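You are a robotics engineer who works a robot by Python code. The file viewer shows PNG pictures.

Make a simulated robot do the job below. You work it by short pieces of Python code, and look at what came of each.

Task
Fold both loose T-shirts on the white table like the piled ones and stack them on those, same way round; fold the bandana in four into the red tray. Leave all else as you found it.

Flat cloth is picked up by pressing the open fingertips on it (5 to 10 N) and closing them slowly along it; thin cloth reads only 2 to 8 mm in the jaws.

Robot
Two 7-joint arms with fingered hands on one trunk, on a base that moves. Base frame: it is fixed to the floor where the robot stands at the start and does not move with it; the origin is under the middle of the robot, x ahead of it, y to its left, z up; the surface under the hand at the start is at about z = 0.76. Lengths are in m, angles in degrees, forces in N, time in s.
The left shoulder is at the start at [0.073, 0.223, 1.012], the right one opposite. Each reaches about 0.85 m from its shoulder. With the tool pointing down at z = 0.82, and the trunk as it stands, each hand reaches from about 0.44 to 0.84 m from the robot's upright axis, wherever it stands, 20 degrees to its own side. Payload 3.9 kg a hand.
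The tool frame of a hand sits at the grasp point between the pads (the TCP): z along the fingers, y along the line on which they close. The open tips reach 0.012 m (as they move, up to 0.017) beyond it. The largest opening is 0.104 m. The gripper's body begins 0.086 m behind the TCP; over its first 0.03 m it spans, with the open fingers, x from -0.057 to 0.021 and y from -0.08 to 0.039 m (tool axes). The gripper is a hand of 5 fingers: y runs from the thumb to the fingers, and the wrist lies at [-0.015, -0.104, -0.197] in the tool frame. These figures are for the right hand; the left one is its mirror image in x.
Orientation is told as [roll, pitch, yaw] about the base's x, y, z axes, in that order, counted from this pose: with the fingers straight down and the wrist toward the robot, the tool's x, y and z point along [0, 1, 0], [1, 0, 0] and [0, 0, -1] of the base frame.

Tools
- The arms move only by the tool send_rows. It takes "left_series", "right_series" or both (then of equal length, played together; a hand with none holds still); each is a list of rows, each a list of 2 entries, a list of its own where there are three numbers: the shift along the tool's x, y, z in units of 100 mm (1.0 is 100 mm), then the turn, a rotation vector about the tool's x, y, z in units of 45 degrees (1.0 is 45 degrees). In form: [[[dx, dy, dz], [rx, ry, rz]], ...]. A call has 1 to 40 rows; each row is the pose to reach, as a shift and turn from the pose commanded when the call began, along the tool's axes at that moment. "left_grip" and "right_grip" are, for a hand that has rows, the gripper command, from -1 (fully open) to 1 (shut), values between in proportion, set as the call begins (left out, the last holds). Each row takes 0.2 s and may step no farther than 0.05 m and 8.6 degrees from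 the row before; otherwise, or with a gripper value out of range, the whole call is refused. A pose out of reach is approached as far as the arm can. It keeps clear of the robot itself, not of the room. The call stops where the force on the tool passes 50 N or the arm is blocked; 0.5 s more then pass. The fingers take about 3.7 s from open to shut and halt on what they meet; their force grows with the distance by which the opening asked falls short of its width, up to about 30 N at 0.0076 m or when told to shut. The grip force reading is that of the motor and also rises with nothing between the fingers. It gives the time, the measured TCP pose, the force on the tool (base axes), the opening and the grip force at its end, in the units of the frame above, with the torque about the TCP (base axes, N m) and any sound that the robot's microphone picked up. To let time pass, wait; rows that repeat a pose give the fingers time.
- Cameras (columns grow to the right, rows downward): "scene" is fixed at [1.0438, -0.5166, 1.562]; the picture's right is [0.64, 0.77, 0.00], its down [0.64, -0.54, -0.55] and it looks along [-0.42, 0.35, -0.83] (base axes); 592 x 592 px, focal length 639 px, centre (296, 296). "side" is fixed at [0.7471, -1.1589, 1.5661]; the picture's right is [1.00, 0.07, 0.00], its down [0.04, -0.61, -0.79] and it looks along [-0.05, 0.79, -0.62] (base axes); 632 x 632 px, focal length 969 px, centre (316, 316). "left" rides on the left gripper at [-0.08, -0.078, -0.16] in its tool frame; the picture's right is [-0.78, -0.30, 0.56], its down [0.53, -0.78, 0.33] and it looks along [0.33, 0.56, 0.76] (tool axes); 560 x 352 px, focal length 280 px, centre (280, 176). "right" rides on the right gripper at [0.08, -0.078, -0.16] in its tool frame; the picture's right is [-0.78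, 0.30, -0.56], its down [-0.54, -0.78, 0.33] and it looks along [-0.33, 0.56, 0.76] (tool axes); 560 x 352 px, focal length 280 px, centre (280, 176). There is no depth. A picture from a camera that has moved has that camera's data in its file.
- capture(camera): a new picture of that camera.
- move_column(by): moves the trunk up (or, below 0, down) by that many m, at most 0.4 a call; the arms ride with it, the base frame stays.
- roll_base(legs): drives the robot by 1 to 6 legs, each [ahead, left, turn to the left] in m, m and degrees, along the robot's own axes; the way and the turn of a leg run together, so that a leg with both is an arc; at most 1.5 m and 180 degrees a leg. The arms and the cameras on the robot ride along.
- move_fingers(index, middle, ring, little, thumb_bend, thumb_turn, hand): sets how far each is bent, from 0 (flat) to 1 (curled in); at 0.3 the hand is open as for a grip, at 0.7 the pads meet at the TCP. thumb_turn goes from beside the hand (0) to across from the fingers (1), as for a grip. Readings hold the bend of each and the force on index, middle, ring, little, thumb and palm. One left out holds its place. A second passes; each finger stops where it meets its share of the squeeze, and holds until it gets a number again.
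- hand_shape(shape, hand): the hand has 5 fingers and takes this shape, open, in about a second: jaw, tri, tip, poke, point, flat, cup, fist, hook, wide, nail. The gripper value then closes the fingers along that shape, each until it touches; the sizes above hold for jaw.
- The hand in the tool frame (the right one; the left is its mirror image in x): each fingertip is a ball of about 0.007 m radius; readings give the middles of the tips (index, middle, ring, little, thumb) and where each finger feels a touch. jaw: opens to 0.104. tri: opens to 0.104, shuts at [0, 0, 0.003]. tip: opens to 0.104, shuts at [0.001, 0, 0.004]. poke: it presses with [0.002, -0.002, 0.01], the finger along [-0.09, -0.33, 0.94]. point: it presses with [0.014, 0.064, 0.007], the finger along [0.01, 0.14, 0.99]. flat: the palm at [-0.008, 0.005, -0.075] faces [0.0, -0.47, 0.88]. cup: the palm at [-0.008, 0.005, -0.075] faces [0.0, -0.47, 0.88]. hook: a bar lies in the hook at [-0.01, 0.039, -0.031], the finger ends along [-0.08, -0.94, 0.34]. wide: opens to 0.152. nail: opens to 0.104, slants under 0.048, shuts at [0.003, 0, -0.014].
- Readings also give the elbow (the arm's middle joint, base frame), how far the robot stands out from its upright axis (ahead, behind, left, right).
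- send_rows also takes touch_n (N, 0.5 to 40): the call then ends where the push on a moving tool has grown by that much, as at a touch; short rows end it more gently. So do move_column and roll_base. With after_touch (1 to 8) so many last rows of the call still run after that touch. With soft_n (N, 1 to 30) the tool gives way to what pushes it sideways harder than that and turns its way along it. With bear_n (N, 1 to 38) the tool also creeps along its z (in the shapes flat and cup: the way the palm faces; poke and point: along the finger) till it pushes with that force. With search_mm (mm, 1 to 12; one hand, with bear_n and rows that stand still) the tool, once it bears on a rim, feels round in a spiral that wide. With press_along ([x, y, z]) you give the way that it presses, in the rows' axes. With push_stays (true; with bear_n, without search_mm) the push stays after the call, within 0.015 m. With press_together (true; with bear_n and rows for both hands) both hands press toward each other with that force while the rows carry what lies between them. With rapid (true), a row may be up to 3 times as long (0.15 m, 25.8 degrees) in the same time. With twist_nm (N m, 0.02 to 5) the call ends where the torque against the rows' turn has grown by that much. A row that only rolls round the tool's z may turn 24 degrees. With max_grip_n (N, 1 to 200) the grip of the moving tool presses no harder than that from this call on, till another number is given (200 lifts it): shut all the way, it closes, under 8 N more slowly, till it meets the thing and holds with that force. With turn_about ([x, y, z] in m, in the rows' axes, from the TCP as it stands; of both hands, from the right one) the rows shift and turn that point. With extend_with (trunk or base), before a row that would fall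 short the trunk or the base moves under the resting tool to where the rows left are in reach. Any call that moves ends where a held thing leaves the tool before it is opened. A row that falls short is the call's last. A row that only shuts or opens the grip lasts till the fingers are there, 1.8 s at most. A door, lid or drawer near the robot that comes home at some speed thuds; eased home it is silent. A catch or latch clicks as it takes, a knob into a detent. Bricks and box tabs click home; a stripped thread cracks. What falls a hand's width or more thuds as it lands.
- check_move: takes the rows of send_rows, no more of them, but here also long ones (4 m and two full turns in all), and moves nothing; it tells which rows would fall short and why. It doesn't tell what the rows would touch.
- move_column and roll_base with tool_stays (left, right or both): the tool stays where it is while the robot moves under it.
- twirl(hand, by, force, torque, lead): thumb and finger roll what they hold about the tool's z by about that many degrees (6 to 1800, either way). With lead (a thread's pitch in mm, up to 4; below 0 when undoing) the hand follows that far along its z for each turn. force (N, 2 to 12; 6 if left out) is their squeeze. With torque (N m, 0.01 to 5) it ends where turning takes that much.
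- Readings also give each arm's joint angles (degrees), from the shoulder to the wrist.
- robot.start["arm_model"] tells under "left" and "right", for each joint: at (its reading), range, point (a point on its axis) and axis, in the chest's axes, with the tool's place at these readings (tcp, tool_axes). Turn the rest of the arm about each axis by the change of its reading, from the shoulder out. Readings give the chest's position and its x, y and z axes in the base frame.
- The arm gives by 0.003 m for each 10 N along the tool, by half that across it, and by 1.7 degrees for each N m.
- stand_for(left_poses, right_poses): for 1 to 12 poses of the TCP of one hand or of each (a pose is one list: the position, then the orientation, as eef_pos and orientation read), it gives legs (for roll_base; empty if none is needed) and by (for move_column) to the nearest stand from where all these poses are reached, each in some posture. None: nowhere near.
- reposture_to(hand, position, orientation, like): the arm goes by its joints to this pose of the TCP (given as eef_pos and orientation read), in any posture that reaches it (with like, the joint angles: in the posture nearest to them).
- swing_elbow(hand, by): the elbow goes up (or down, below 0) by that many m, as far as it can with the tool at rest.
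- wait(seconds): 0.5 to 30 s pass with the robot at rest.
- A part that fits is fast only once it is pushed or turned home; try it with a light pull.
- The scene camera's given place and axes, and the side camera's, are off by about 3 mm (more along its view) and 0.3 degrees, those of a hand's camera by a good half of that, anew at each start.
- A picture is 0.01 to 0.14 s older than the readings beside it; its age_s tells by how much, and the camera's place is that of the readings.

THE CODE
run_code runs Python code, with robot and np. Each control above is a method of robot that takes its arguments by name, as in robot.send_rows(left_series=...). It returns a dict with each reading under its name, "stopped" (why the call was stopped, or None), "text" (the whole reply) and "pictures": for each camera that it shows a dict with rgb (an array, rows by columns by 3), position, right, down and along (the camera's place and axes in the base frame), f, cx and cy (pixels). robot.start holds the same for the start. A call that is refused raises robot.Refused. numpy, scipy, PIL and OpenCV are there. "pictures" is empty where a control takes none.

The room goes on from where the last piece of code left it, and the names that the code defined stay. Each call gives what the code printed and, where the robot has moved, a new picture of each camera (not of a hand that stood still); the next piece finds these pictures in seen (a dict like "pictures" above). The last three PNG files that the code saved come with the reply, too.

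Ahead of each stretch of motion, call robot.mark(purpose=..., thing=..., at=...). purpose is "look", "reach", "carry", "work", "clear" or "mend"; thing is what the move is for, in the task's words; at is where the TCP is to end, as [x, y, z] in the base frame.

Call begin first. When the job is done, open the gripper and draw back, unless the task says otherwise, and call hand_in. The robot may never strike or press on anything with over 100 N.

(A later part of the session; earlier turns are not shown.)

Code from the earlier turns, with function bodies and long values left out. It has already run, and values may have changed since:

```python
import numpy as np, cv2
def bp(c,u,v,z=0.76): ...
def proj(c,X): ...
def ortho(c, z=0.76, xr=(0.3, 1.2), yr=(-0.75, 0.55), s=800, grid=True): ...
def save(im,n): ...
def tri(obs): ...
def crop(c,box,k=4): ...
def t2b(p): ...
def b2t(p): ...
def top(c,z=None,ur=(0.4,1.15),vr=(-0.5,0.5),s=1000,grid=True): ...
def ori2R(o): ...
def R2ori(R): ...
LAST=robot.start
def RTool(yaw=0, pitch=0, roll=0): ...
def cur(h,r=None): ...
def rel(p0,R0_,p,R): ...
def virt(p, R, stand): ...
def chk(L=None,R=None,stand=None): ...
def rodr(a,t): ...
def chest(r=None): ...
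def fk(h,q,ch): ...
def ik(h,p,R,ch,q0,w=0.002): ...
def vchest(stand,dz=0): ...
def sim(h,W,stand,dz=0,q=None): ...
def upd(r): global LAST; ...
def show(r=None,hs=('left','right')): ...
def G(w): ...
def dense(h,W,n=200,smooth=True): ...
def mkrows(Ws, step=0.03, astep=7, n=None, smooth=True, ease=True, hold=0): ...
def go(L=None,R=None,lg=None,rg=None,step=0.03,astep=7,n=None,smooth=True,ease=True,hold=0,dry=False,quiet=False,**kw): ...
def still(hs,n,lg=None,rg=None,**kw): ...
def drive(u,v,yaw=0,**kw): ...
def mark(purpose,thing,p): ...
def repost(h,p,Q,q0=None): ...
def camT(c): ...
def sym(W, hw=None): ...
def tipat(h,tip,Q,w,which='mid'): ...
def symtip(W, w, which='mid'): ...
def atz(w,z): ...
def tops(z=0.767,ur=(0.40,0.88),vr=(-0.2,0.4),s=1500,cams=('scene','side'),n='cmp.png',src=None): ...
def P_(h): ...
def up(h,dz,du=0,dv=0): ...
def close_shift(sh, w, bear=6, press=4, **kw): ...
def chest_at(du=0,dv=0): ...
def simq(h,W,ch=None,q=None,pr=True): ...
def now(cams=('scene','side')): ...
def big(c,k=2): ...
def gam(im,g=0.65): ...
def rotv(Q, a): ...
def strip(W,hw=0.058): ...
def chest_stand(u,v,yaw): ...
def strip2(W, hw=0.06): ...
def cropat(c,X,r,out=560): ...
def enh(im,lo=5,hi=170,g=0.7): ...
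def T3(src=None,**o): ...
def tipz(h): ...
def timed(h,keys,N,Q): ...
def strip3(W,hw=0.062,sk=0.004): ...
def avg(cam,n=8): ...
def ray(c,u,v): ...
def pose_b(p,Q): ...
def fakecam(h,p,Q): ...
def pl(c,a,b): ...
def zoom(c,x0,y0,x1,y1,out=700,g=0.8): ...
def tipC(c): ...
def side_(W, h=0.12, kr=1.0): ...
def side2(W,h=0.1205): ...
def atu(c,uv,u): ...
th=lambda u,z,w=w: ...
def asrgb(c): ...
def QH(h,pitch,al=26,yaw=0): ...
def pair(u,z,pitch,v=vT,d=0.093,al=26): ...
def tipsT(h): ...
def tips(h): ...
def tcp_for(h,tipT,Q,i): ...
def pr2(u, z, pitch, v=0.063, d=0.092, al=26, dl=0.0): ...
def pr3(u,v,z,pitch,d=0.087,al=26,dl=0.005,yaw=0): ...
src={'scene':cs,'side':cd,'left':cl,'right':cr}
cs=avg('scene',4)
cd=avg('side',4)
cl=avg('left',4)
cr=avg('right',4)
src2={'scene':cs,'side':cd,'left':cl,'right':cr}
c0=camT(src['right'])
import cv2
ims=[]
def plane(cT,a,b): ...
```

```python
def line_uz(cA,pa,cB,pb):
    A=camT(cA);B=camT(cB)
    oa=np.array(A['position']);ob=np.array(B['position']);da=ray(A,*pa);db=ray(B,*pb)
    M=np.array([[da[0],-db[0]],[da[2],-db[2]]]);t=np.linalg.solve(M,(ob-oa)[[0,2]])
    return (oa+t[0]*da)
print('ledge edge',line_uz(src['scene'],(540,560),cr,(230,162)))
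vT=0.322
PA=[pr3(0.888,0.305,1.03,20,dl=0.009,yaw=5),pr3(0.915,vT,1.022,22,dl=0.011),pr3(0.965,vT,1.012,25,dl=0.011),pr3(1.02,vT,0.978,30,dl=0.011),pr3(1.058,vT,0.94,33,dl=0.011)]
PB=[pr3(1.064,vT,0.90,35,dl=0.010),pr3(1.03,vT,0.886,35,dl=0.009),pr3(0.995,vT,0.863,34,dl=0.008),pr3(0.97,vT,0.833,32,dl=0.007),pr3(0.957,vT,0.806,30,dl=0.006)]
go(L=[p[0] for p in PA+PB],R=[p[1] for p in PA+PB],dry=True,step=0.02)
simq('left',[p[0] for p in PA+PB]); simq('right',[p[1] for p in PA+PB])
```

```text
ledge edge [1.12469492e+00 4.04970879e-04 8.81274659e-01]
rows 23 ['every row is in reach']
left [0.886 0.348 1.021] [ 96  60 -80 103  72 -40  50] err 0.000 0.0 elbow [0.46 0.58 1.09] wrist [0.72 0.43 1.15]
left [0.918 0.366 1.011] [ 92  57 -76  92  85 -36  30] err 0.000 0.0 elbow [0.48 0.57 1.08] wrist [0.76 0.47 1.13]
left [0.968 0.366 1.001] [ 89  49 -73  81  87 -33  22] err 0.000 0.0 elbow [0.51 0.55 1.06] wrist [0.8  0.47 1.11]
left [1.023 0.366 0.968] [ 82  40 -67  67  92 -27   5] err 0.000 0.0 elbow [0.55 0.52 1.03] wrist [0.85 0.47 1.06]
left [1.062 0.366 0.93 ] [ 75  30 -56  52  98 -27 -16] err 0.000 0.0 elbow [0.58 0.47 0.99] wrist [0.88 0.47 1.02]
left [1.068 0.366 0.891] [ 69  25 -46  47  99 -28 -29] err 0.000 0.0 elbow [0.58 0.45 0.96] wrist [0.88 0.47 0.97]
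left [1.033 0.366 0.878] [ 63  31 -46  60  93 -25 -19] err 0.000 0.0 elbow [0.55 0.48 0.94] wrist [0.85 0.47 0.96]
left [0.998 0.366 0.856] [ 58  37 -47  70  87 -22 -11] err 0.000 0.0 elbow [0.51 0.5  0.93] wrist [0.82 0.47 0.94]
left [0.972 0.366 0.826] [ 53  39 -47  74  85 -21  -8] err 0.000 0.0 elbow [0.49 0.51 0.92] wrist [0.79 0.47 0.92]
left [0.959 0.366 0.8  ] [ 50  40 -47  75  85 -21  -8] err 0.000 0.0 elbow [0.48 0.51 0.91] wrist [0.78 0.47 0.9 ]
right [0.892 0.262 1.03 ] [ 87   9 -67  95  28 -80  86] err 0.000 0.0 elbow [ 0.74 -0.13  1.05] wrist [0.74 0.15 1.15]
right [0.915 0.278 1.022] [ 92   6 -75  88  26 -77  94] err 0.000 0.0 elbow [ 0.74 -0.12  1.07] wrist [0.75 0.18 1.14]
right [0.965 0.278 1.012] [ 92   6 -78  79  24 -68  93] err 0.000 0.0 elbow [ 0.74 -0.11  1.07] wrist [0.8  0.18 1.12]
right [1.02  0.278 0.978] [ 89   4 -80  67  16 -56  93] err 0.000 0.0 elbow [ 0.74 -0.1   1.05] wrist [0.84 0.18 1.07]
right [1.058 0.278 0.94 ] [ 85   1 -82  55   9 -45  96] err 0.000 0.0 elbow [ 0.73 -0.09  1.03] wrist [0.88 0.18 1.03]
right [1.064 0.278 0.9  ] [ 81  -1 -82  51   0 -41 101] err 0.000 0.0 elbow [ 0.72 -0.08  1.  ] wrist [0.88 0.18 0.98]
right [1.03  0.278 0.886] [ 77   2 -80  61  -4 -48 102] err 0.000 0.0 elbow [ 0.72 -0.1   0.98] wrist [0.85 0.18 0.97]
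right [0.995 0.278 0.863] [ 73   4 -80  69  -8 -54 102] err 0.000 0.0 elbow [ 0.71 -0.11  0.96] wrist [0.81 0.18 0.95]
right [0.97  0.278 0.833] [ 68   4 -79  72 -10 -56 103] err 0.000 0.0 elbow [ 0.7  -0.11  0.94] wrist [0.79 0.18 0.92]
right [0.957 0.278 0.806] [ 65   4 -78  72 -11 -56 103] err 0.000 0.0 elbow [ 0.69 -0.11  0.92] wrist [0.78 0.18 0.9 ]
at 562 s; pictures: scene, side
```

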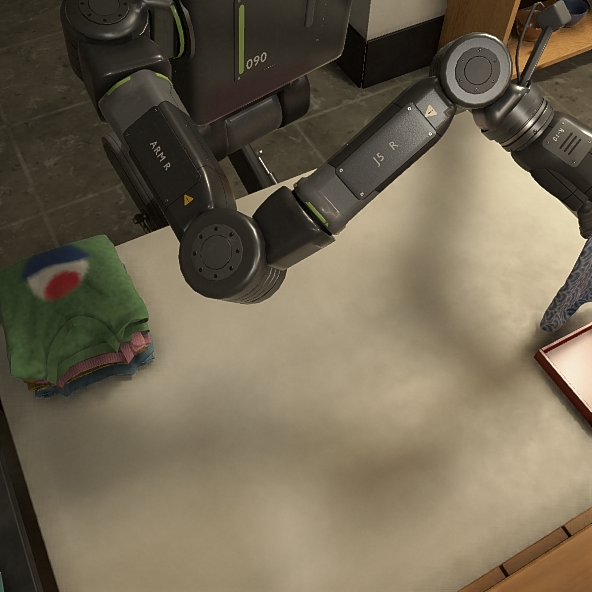

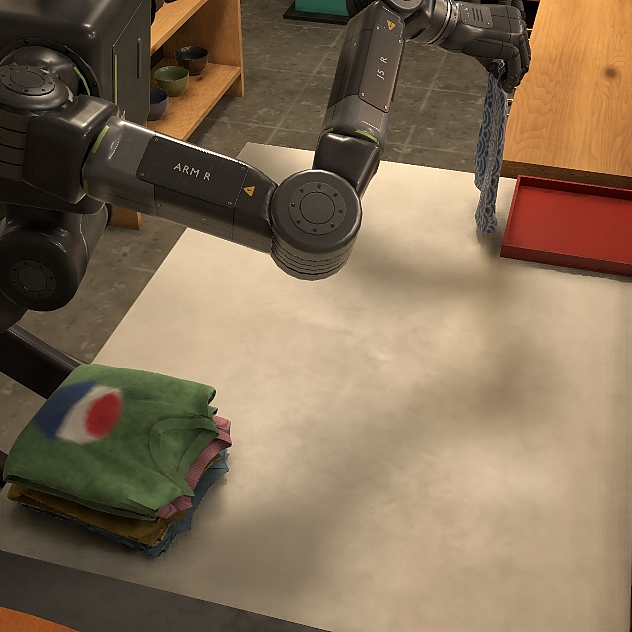

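```python
PA=[pr3(0.884,0.305,1.028,20,dl=0.009,yaw=5),pr3(0.905,0.319,1.018,22,dl=0.011,yaw=1),pr3(0.955,vT,1.006,25,dl=0.011),pr3(1.005,vT,0.984,29,dl=0.011)]
mark('carry','bandana',PA[-1][0][0])
go(L=[p[0] for p in PA],R=[p[1] for p in PA],step=0.012,astep=4,hold=1)
cs=avg('scene',4); cd=avg('side',4); cl=avg('left',4); cr=avg('right',4)
save(zoom(cd,470,60,632,290,900,0.8),'a.png')
save(zoom(cl,180,140,460,351,900,0.7),'b.png')
save(zoom(cr,60,140,340,351,900,0.7),'c.png')
```

```text
t 566.0 stopped None base [0.331 0.047] 10.5 chest z 1.0948
  left [1.0081 0.3652 0.9739] ori [-25.9 -29.    0. ] F [-0.5 -1.9  0.2] w 0.0 gf 14.3 ff [0.0, 0.0, 0.1, 0.1, 0.1, 0.0] q [ 89  44 -79  72  95 -24  11]
  right [1.0044 0.2787 0.9841] ori [ 26.  -28.8  -0. ] F [ 1.2  3.5 -0.7] w 0.0 gf 13.6 ff [0.1, 0.0, 0.1, 0.1, 0.0, 0.0] q [ 80   1 -64  72   9 -62  81]
  > left joints allow a turn about the tool's z of: [0.0, 0.0]
  > right joints allow a turn about the tool's z of: [70.0, -50.0]
at 566 s; pictures: scene, right, left, side, a.png, b.png, c.png
```

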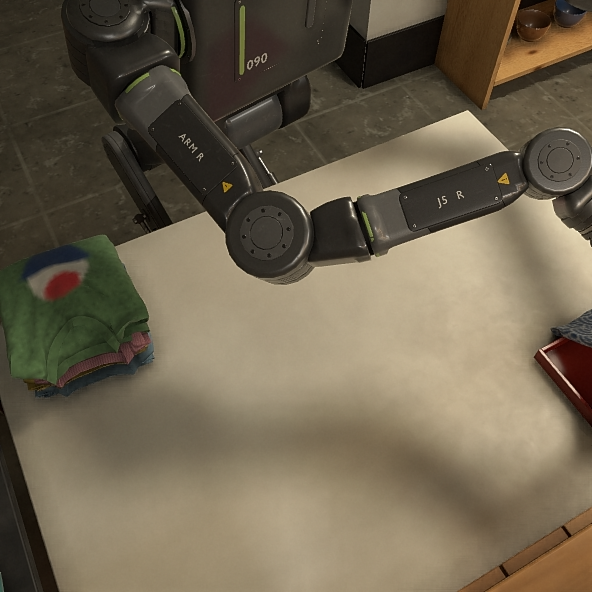

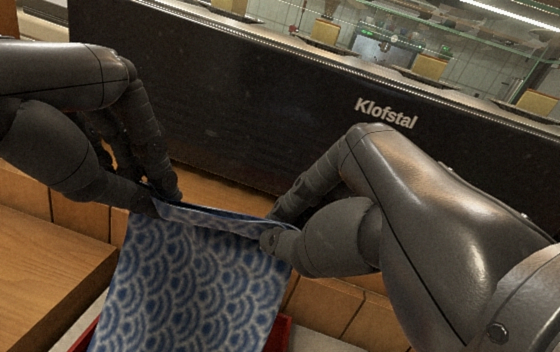

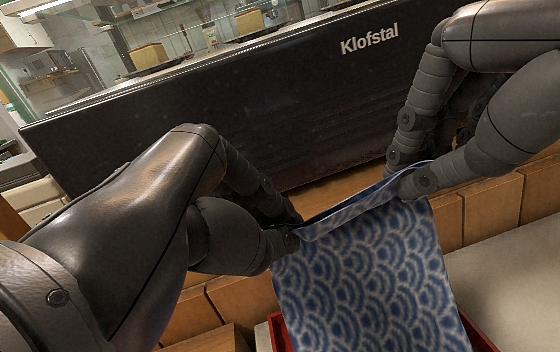

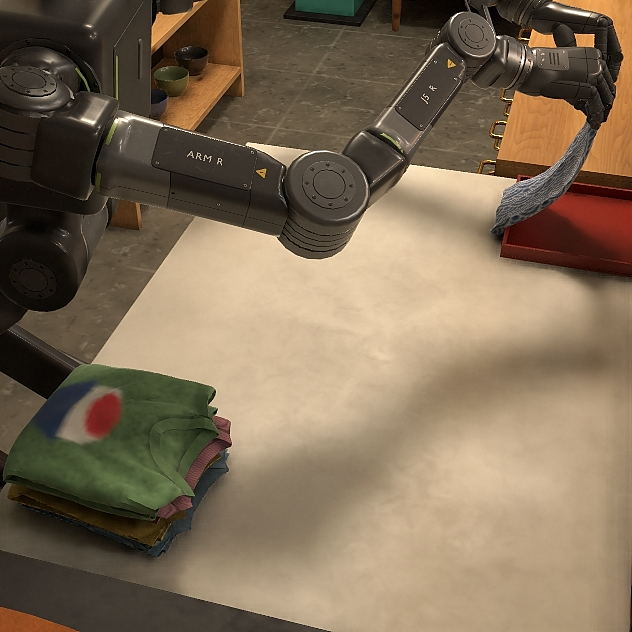

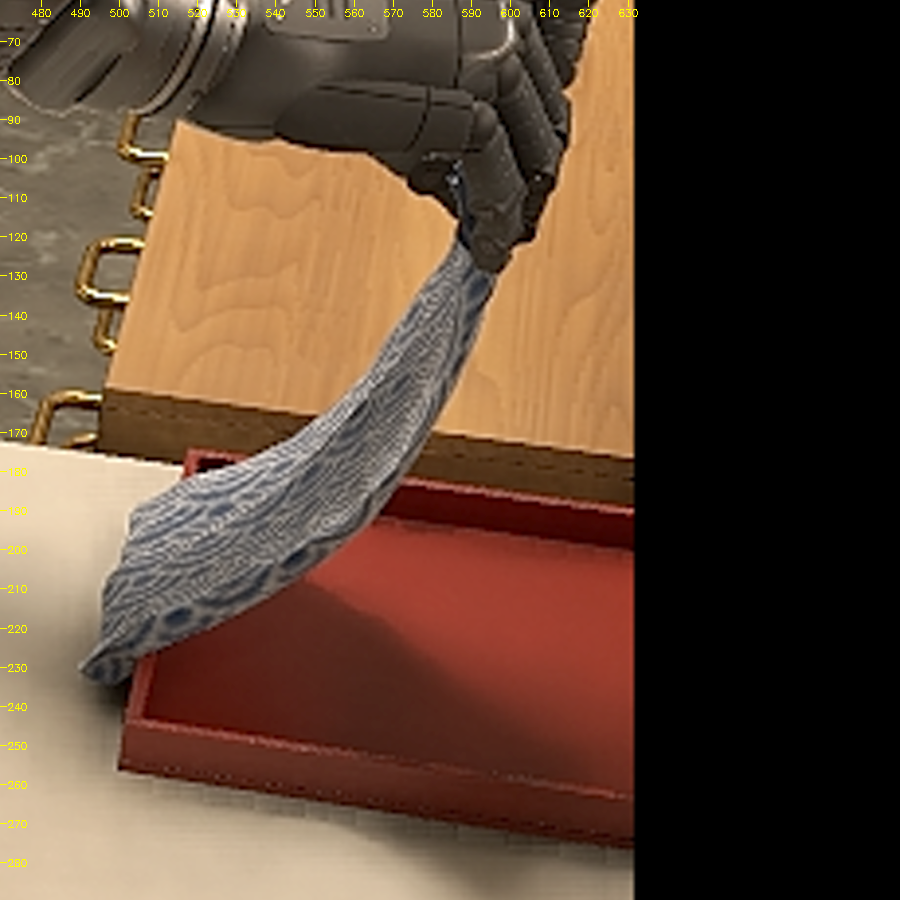

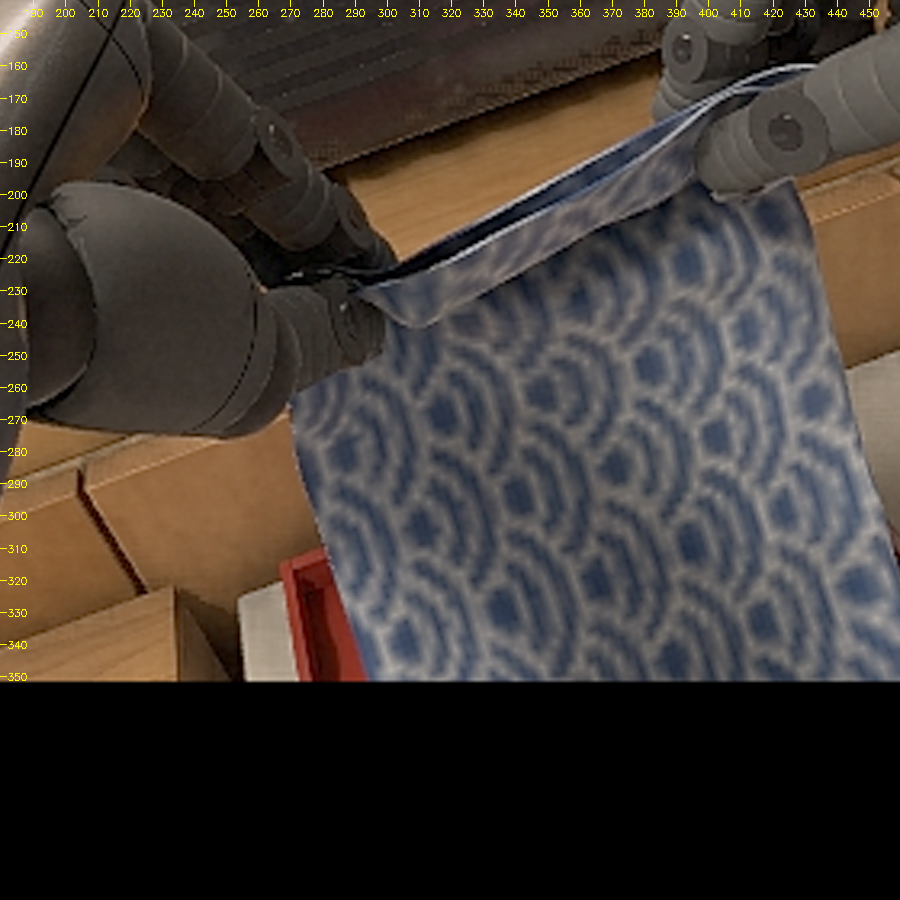

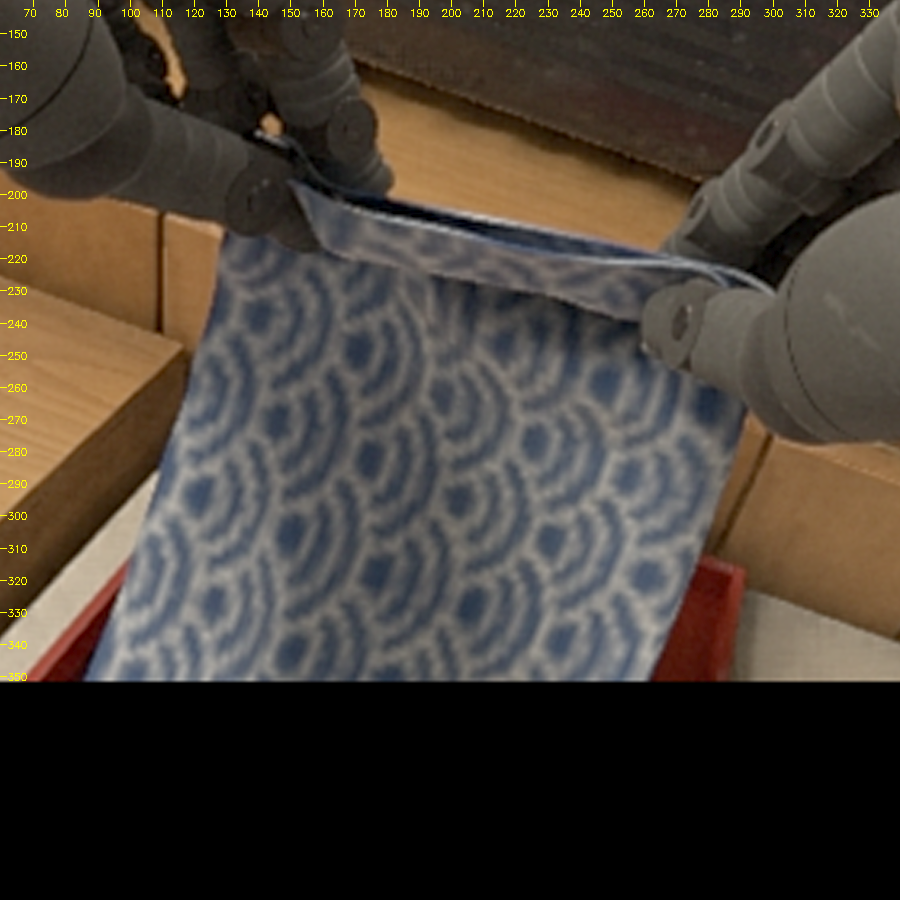

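```python
PA=[pr3(1.03,vT,0.973,31,dl=0.010,d=0.085),pr3(1.052,vT,0.958,33,dl=0.010,d=0.085)]
mark('carry','bandana',PA[-1][0][0])
go(L=[p[0] for p in PA],R=[p[1] for p in PA],step=0.008,astep=3,hold=1)
cs=avg('scene',4); cd=avg('side',4); cl=avg('left',4); cr=avg('right',4)
save(zoom(cd,480,130,632,290,900,0.8),'a.png')
save(zoom(cs,520,290,592,400,700,0.7),'b.png')
```

```text
t 569.0 stopped None base [0.331 0.047] 10.5 chest z 1.0947
  left [1.0559 0.3648 0.9482] ori [-26.1 -32.9  -0.1] F [-0.4 -0.4 -0.2] w 0.0 gf 13.7 ff [0.0, 0.0, 0.0, 0.0, 0.0, 0.0] q [ 82  34 -68  56 105 -23 -11]
  right [1.0522 0.2801 0.9585] ori [ 25.9 -33.3  -0. ] F [ 1.1  1.9 -0.3] w 0.0 gf 14.3 ff [0.1, 0.0, 0.0, 0.0, 0.0, 0.0] q [ 79  -1 -66  58   3 -50  83]
  > left joints allow a turn about the tool's z of: [0.0, 0.0]
  > right joints allow a turn about the tool's z of: [50.0, -50.0]
at 569 s; pictures: scene, right, left, side, a.png, b.png
```

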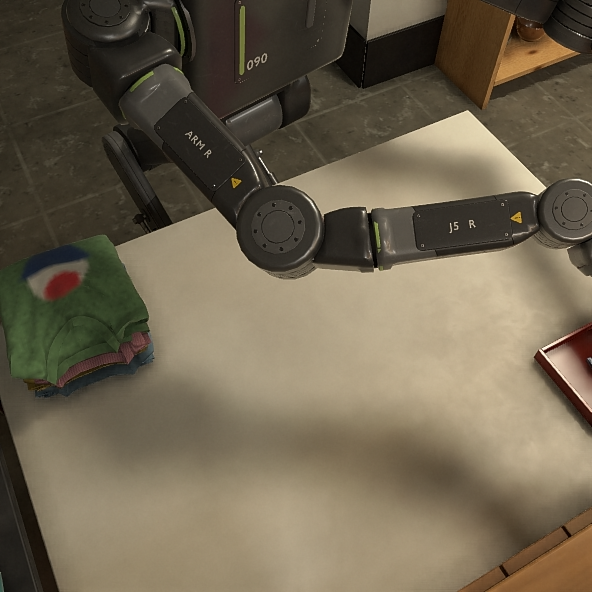

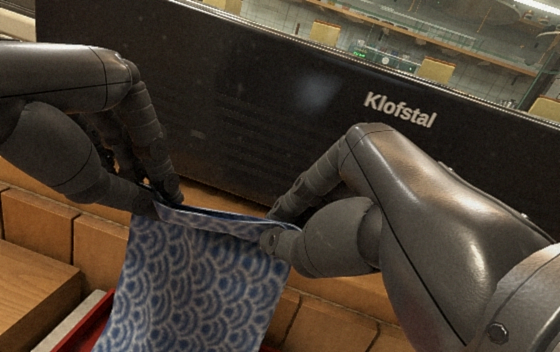

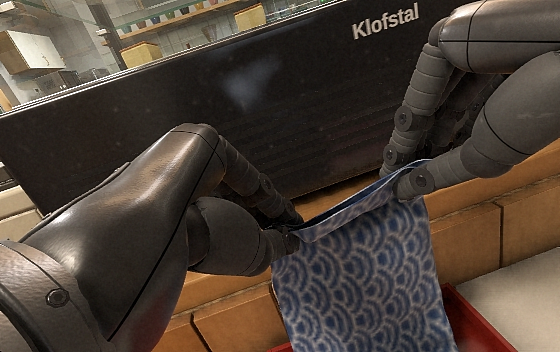

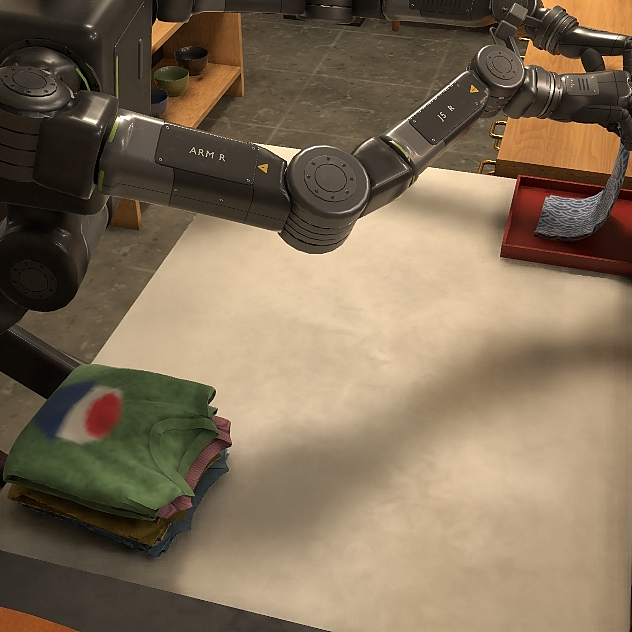

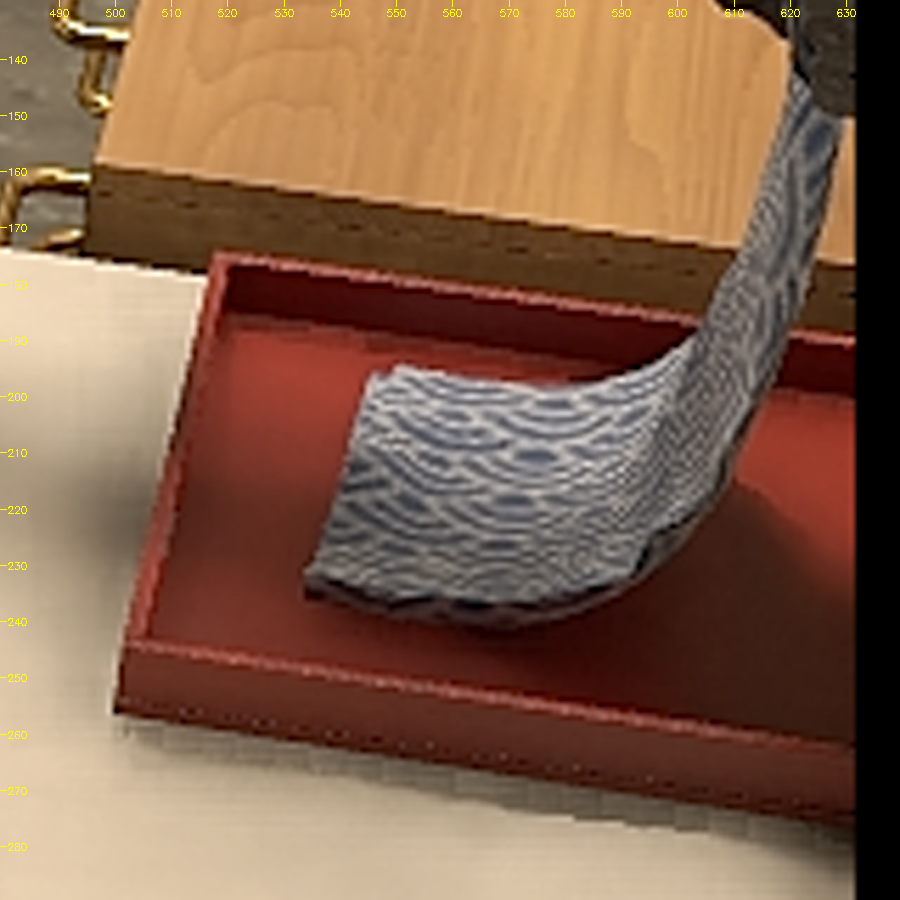

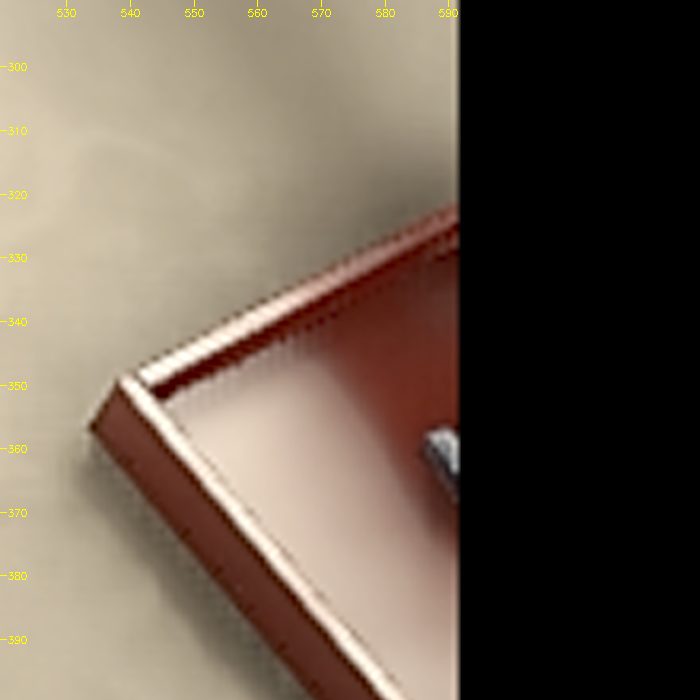

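```python
src={'scene':cs,'side':cd}
print('fold corner',T3(src,scene=(587,360),side=(534,233.5)))
cT=camT(cd)
for px in [(545,196.5),(549,194.5),(540,215),(534,233.5),(570,240),(575,198)]:
    print(px,np.round(bp(cT,*px,0.772),4))
```

```text
[0.952 0.268 0.781] [[0.2, 0.5], [-0.4, -0.3]]
fold corner [0.95178677 0.26774021 0.7809561 ]
(545, 196.5) [0.9578 0.3936 0.772 ]
(549, 194.5) [0.9633 0.4015 0.772 ]
(540, 215) [0.9557 0.3361 0.772 ]
(534, 233.5) [0.9523 0.2813 0.772 ]
(570, 240) [1.0052 0.2783 0.772 ]
(575, 198) [1.0037 0.402  0.772 ]
at 569 s; pictures: none, as the robot has not moved
```

```python
vT=0.326
PB=[pr3(1.05,0.324,0.925,35,dl=0.009,d=0.085),pr3(1.04,vT,0.898,37,dl=0.008,d=0.085),pr3(1.018,vT,0.882,38,dl=0.007,d=0.085)]
mark('work','bandana',PB[-1][0][0])
go(L=[p[0] for p in PB],R=[p[1] for p in PB],step=0.009,astep=3,hold=1)
cs=avg('scene',4); cd=avg('side',4); cl=avg('left',4); cr=avg('right',4)
save(zoom(cd,480,130,632,290,900,0.8),'a.png')
save(zoom(cl,200,140,500,351,900,0.7),'b.png')
save(zoom(cr,40,140,340,351,900,0.7),'c.png')
```

```text
t 572.5 stopped None base [0.331 0.047] 10.5 chest z 1.0949
  left [1.0204 0.3681 0.8759] ori [-26.  -38.    0.2] F [-0.4 -0.5 -0.1] w 0.0 gf 13.7 ff [0.0, 0.1, 0.1, 0.0, 0.1, 0.0] q [ 67  38 -62  66 111 -13 -26]
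  right [1.0182 0.283  0.8831] ori [ 26.3 -37.7  -0.3] F [ 1.4  2.4 -0.6] w 0.0 gf 14.1 ff [0.0, 0.0, 0.0, 0.0, 0.0, 0.0] q [ 69   0 -69  64 -15 -49  95]
  > left joints allow a turn about the tool's z of: [50.0, 0.0]
  > right joints allow a turn about the tool's z of: [70.0, -110.0]
at 573 s; pictures: scene, right, left, side, a.png, b.png, c.png
```

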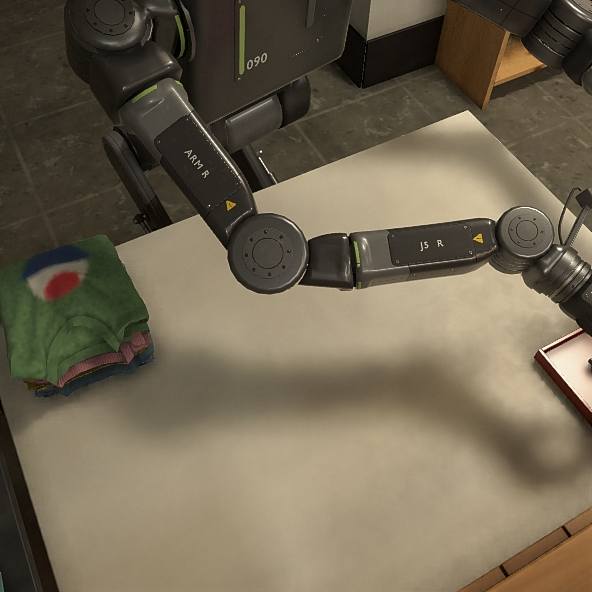

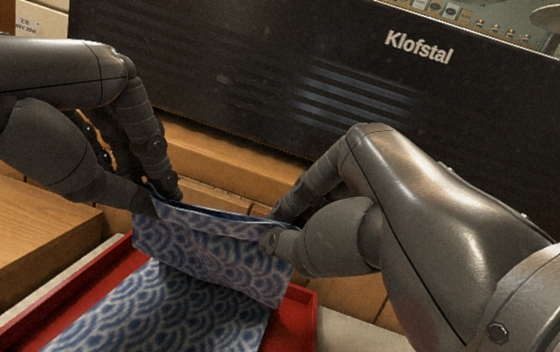

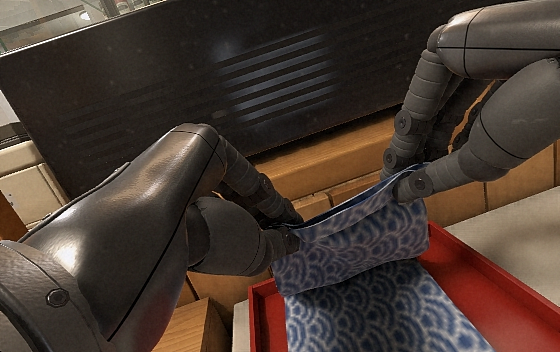

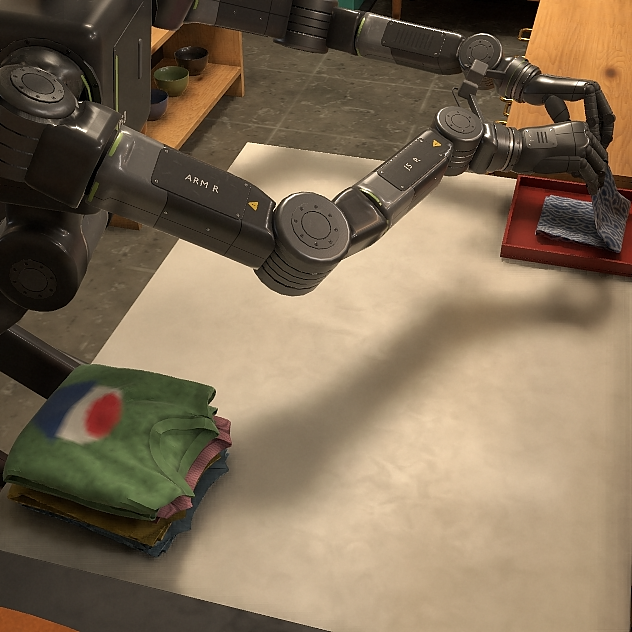

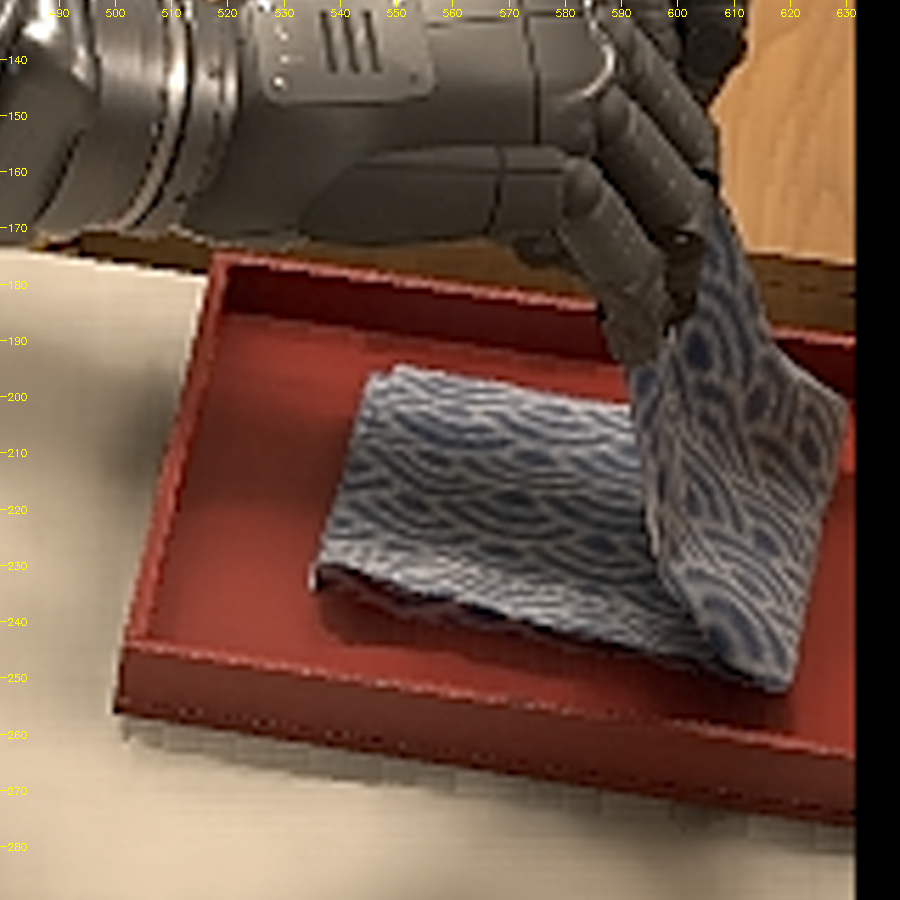

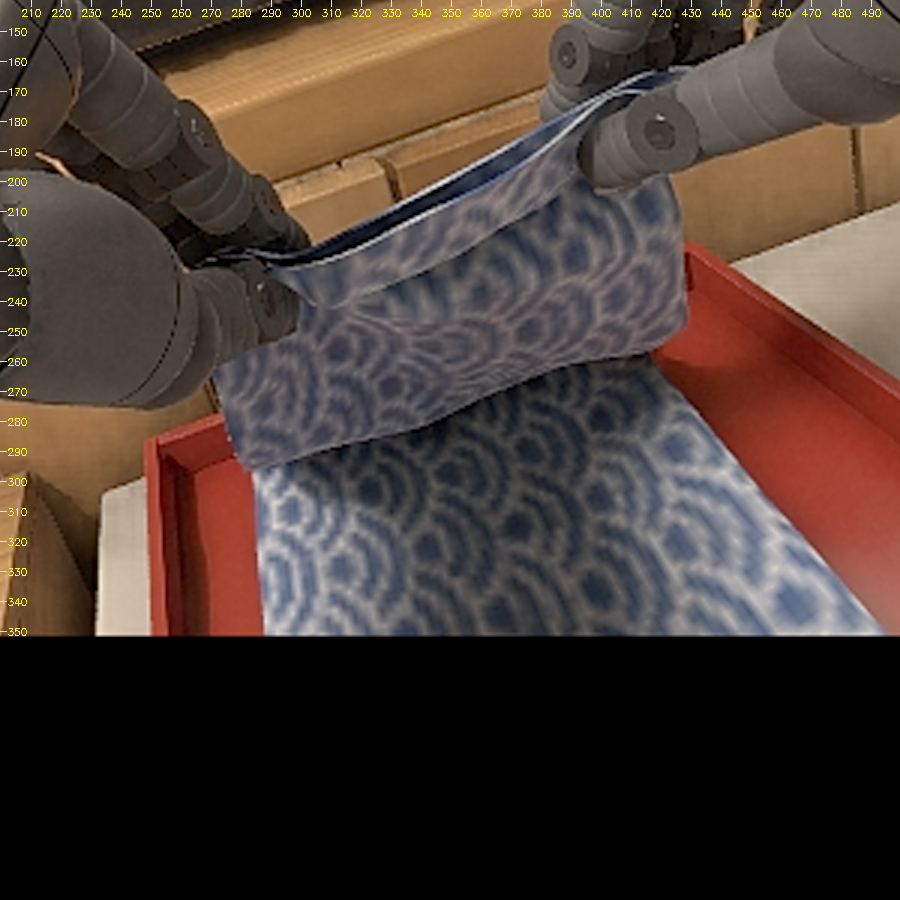

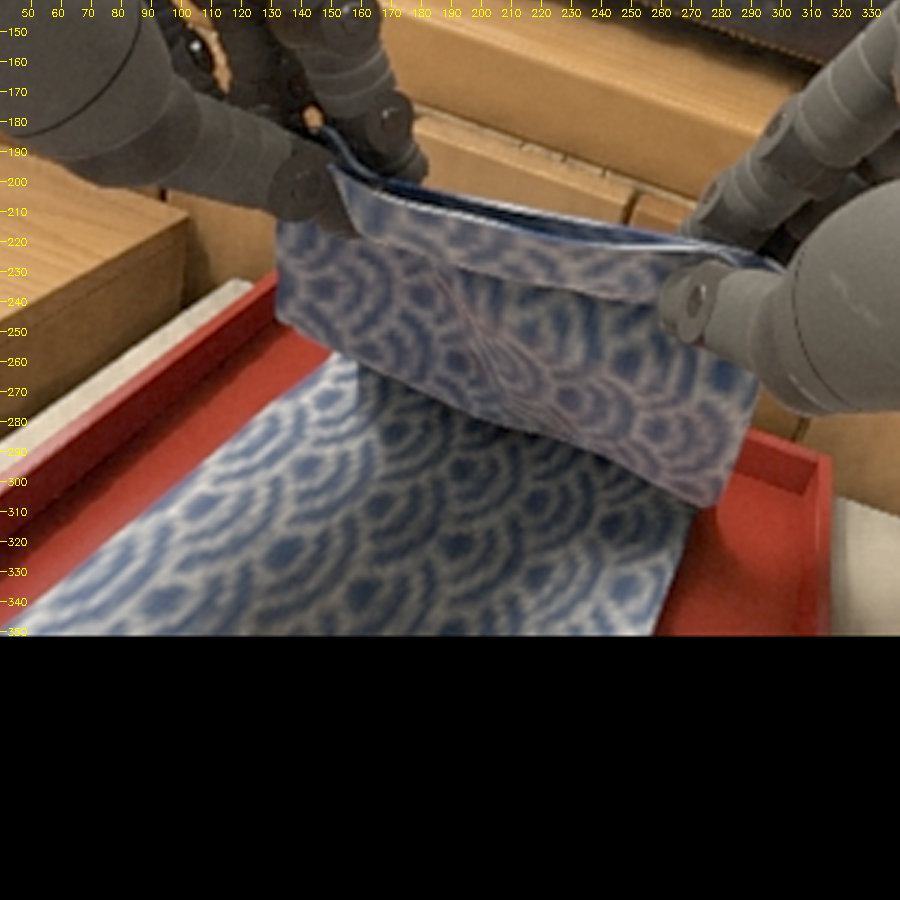

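```python
src={'scene':cs,'side':cd,'left':cl,'right':cr}
cT=camT(cd)
for px in [(535,233),(618,252),(630,201),(545,196.5)]:
    print(px,np.round(bp(cT,*px,0.772),4),np.round(bp(cT,*px,0.78),4))
print('kink fold side',T3(src,side=(594,224),right=(276,308),left=(429,247)))
print('kink open side',T3(src,right=(132,246),left=(282,296)))
print('fold edge top',T3(src,left=(422,198),right=(292,266)))
cl_=camT(cl);cr_=camT(cr)
print('fold edge on floor',np.round(bp(cl_,418,257,0.775),3),np.round(bp(cl_,494,351,0.78),3),np.round(bp(cr_,270,311,0.775),3),np.round(bp(cr_,257,351,0.775),3))
print('open edge on floor',np.round(bp(cr_,152,257,0.772),3),np.round(bp(cr_,42,350,0.772),3),np.round(bp(cl_,284,297,0.772),3),np.round(bp(cl_,288,351,0.772),3))
print('tray far corners',np.round(bp(cr_,316,291,0.785),3),np.round(bp(cl_,248,286,0.785),3),np.round(bp(cl_,429,220,0.785),3))
```

```text
(535, 233) [0.9535 0.2831 0.772 ] [0.9537 0.2704 0.78  ]
(618, 252) [1.0747 0.2654 0.772 ] [1.0737 0.2529 0.78  ]
(630, 201) [1.0873 0.4165 0.772 ] [1.0861 0.4024 0.78  ]
(545, 196.5) [0.9578 0.3936 0.772 ] [0.958  0.3798 0.78  ]
[1.032 0.264 0.811] [[-1.4, 1.6], [-2.4, -3.3], [1.3, -1.8]]
kink fold side [1.03202674 0.26381653 0.81090151]
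[1.033 0.389 0.815] [[-0.7, 1.3], [-0.5, -1.4]]
kink open side [1.03277852 0.38934751 0.81496028]
[1.035 0.261 0.851] [[1.1, 1.7], [0.4, -1.9]]
fold edge top [1.03533482 0.26139344 0.85055659]
fold edge on floor [1.064 0.26  0.775] [0.964 0.274 0.78 ] [1.062 0.261 0.775] [1.018 0.264 0.775]
open edge on floor [1.079 0.392 0.772] [0.967 0.4   0.772] [1.08  0.394 0.772] [1.021 0.4   0.772]
tray far corners [1.101 0.219 0.785] [1.098 0.427 0.785] [1.098 0.224 0.785]
at 573 s; pictures: none, as the robot has not moved
```

```python
def pr4(uR,uL,z,pitch,dz=0.003,v=0.328,d=0.0845):
    return (np.array([uL,v+d/2,z-dz]),QH('left',pitch)),(np.array([uR,v-d/2,z]),QH('right',pitch))
PC=[pr4(0.992,0.997,0.864,39,0.005,0.327),pr4(0.972,0.979,0.838,38,0.003),pr4(0.962,0.969,0.814,36,0.001)]
mark('work','bandana',PC[-1][0][0])
go(L=[p[0] for p in PC],R=[p[1] for p in PC],step=0.009,astep=3,hold=1)
cs=avg('scene',4); cd=avg('side',6); cl=avg('left',6); cr=avg('right',6)
save(zoom(cd,480,140,632,290,900,0.8),'a.png')
save(zoom(cl,200,110,520,351,1000,0.65),'b.png')
save(zoom(cr,40,110,360,351,1000,0.65),'c.png')
```

```text
t 575.8 stopped None base [0.331 0.047] 10.5 chest z 1.0952
  left [0.9691 0.3702 0.8131] ori [-25.8 -36.2  -0.3] F [-0.3  0.1 -0.3] w 0.0 gf 13.8 ff [0.1, 0.0, 0.0, 0.1, 0.1, 0.1] q [ 55  43 -57  74 111 -11 -30]
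  right [0.9617 0.2857 0.8135] ori [ 26.  -36.1   0.1] F [ 1.5  2.1 -0.3] w 0.0 gf 14.2 ff [0.1, 0.0, 0.0, 0.0, 0.0, 0.0] q [ 60   1 -72  70 -23 -54 100]
  > left joints allow a turn about the tool's z of: [70.0, 0.0]
  > right joints allow a turn about the tool's z of: [60.0, -150.0]
at 576 s; pictures: scene, right, left, side, a.png, b.png, c.png
```

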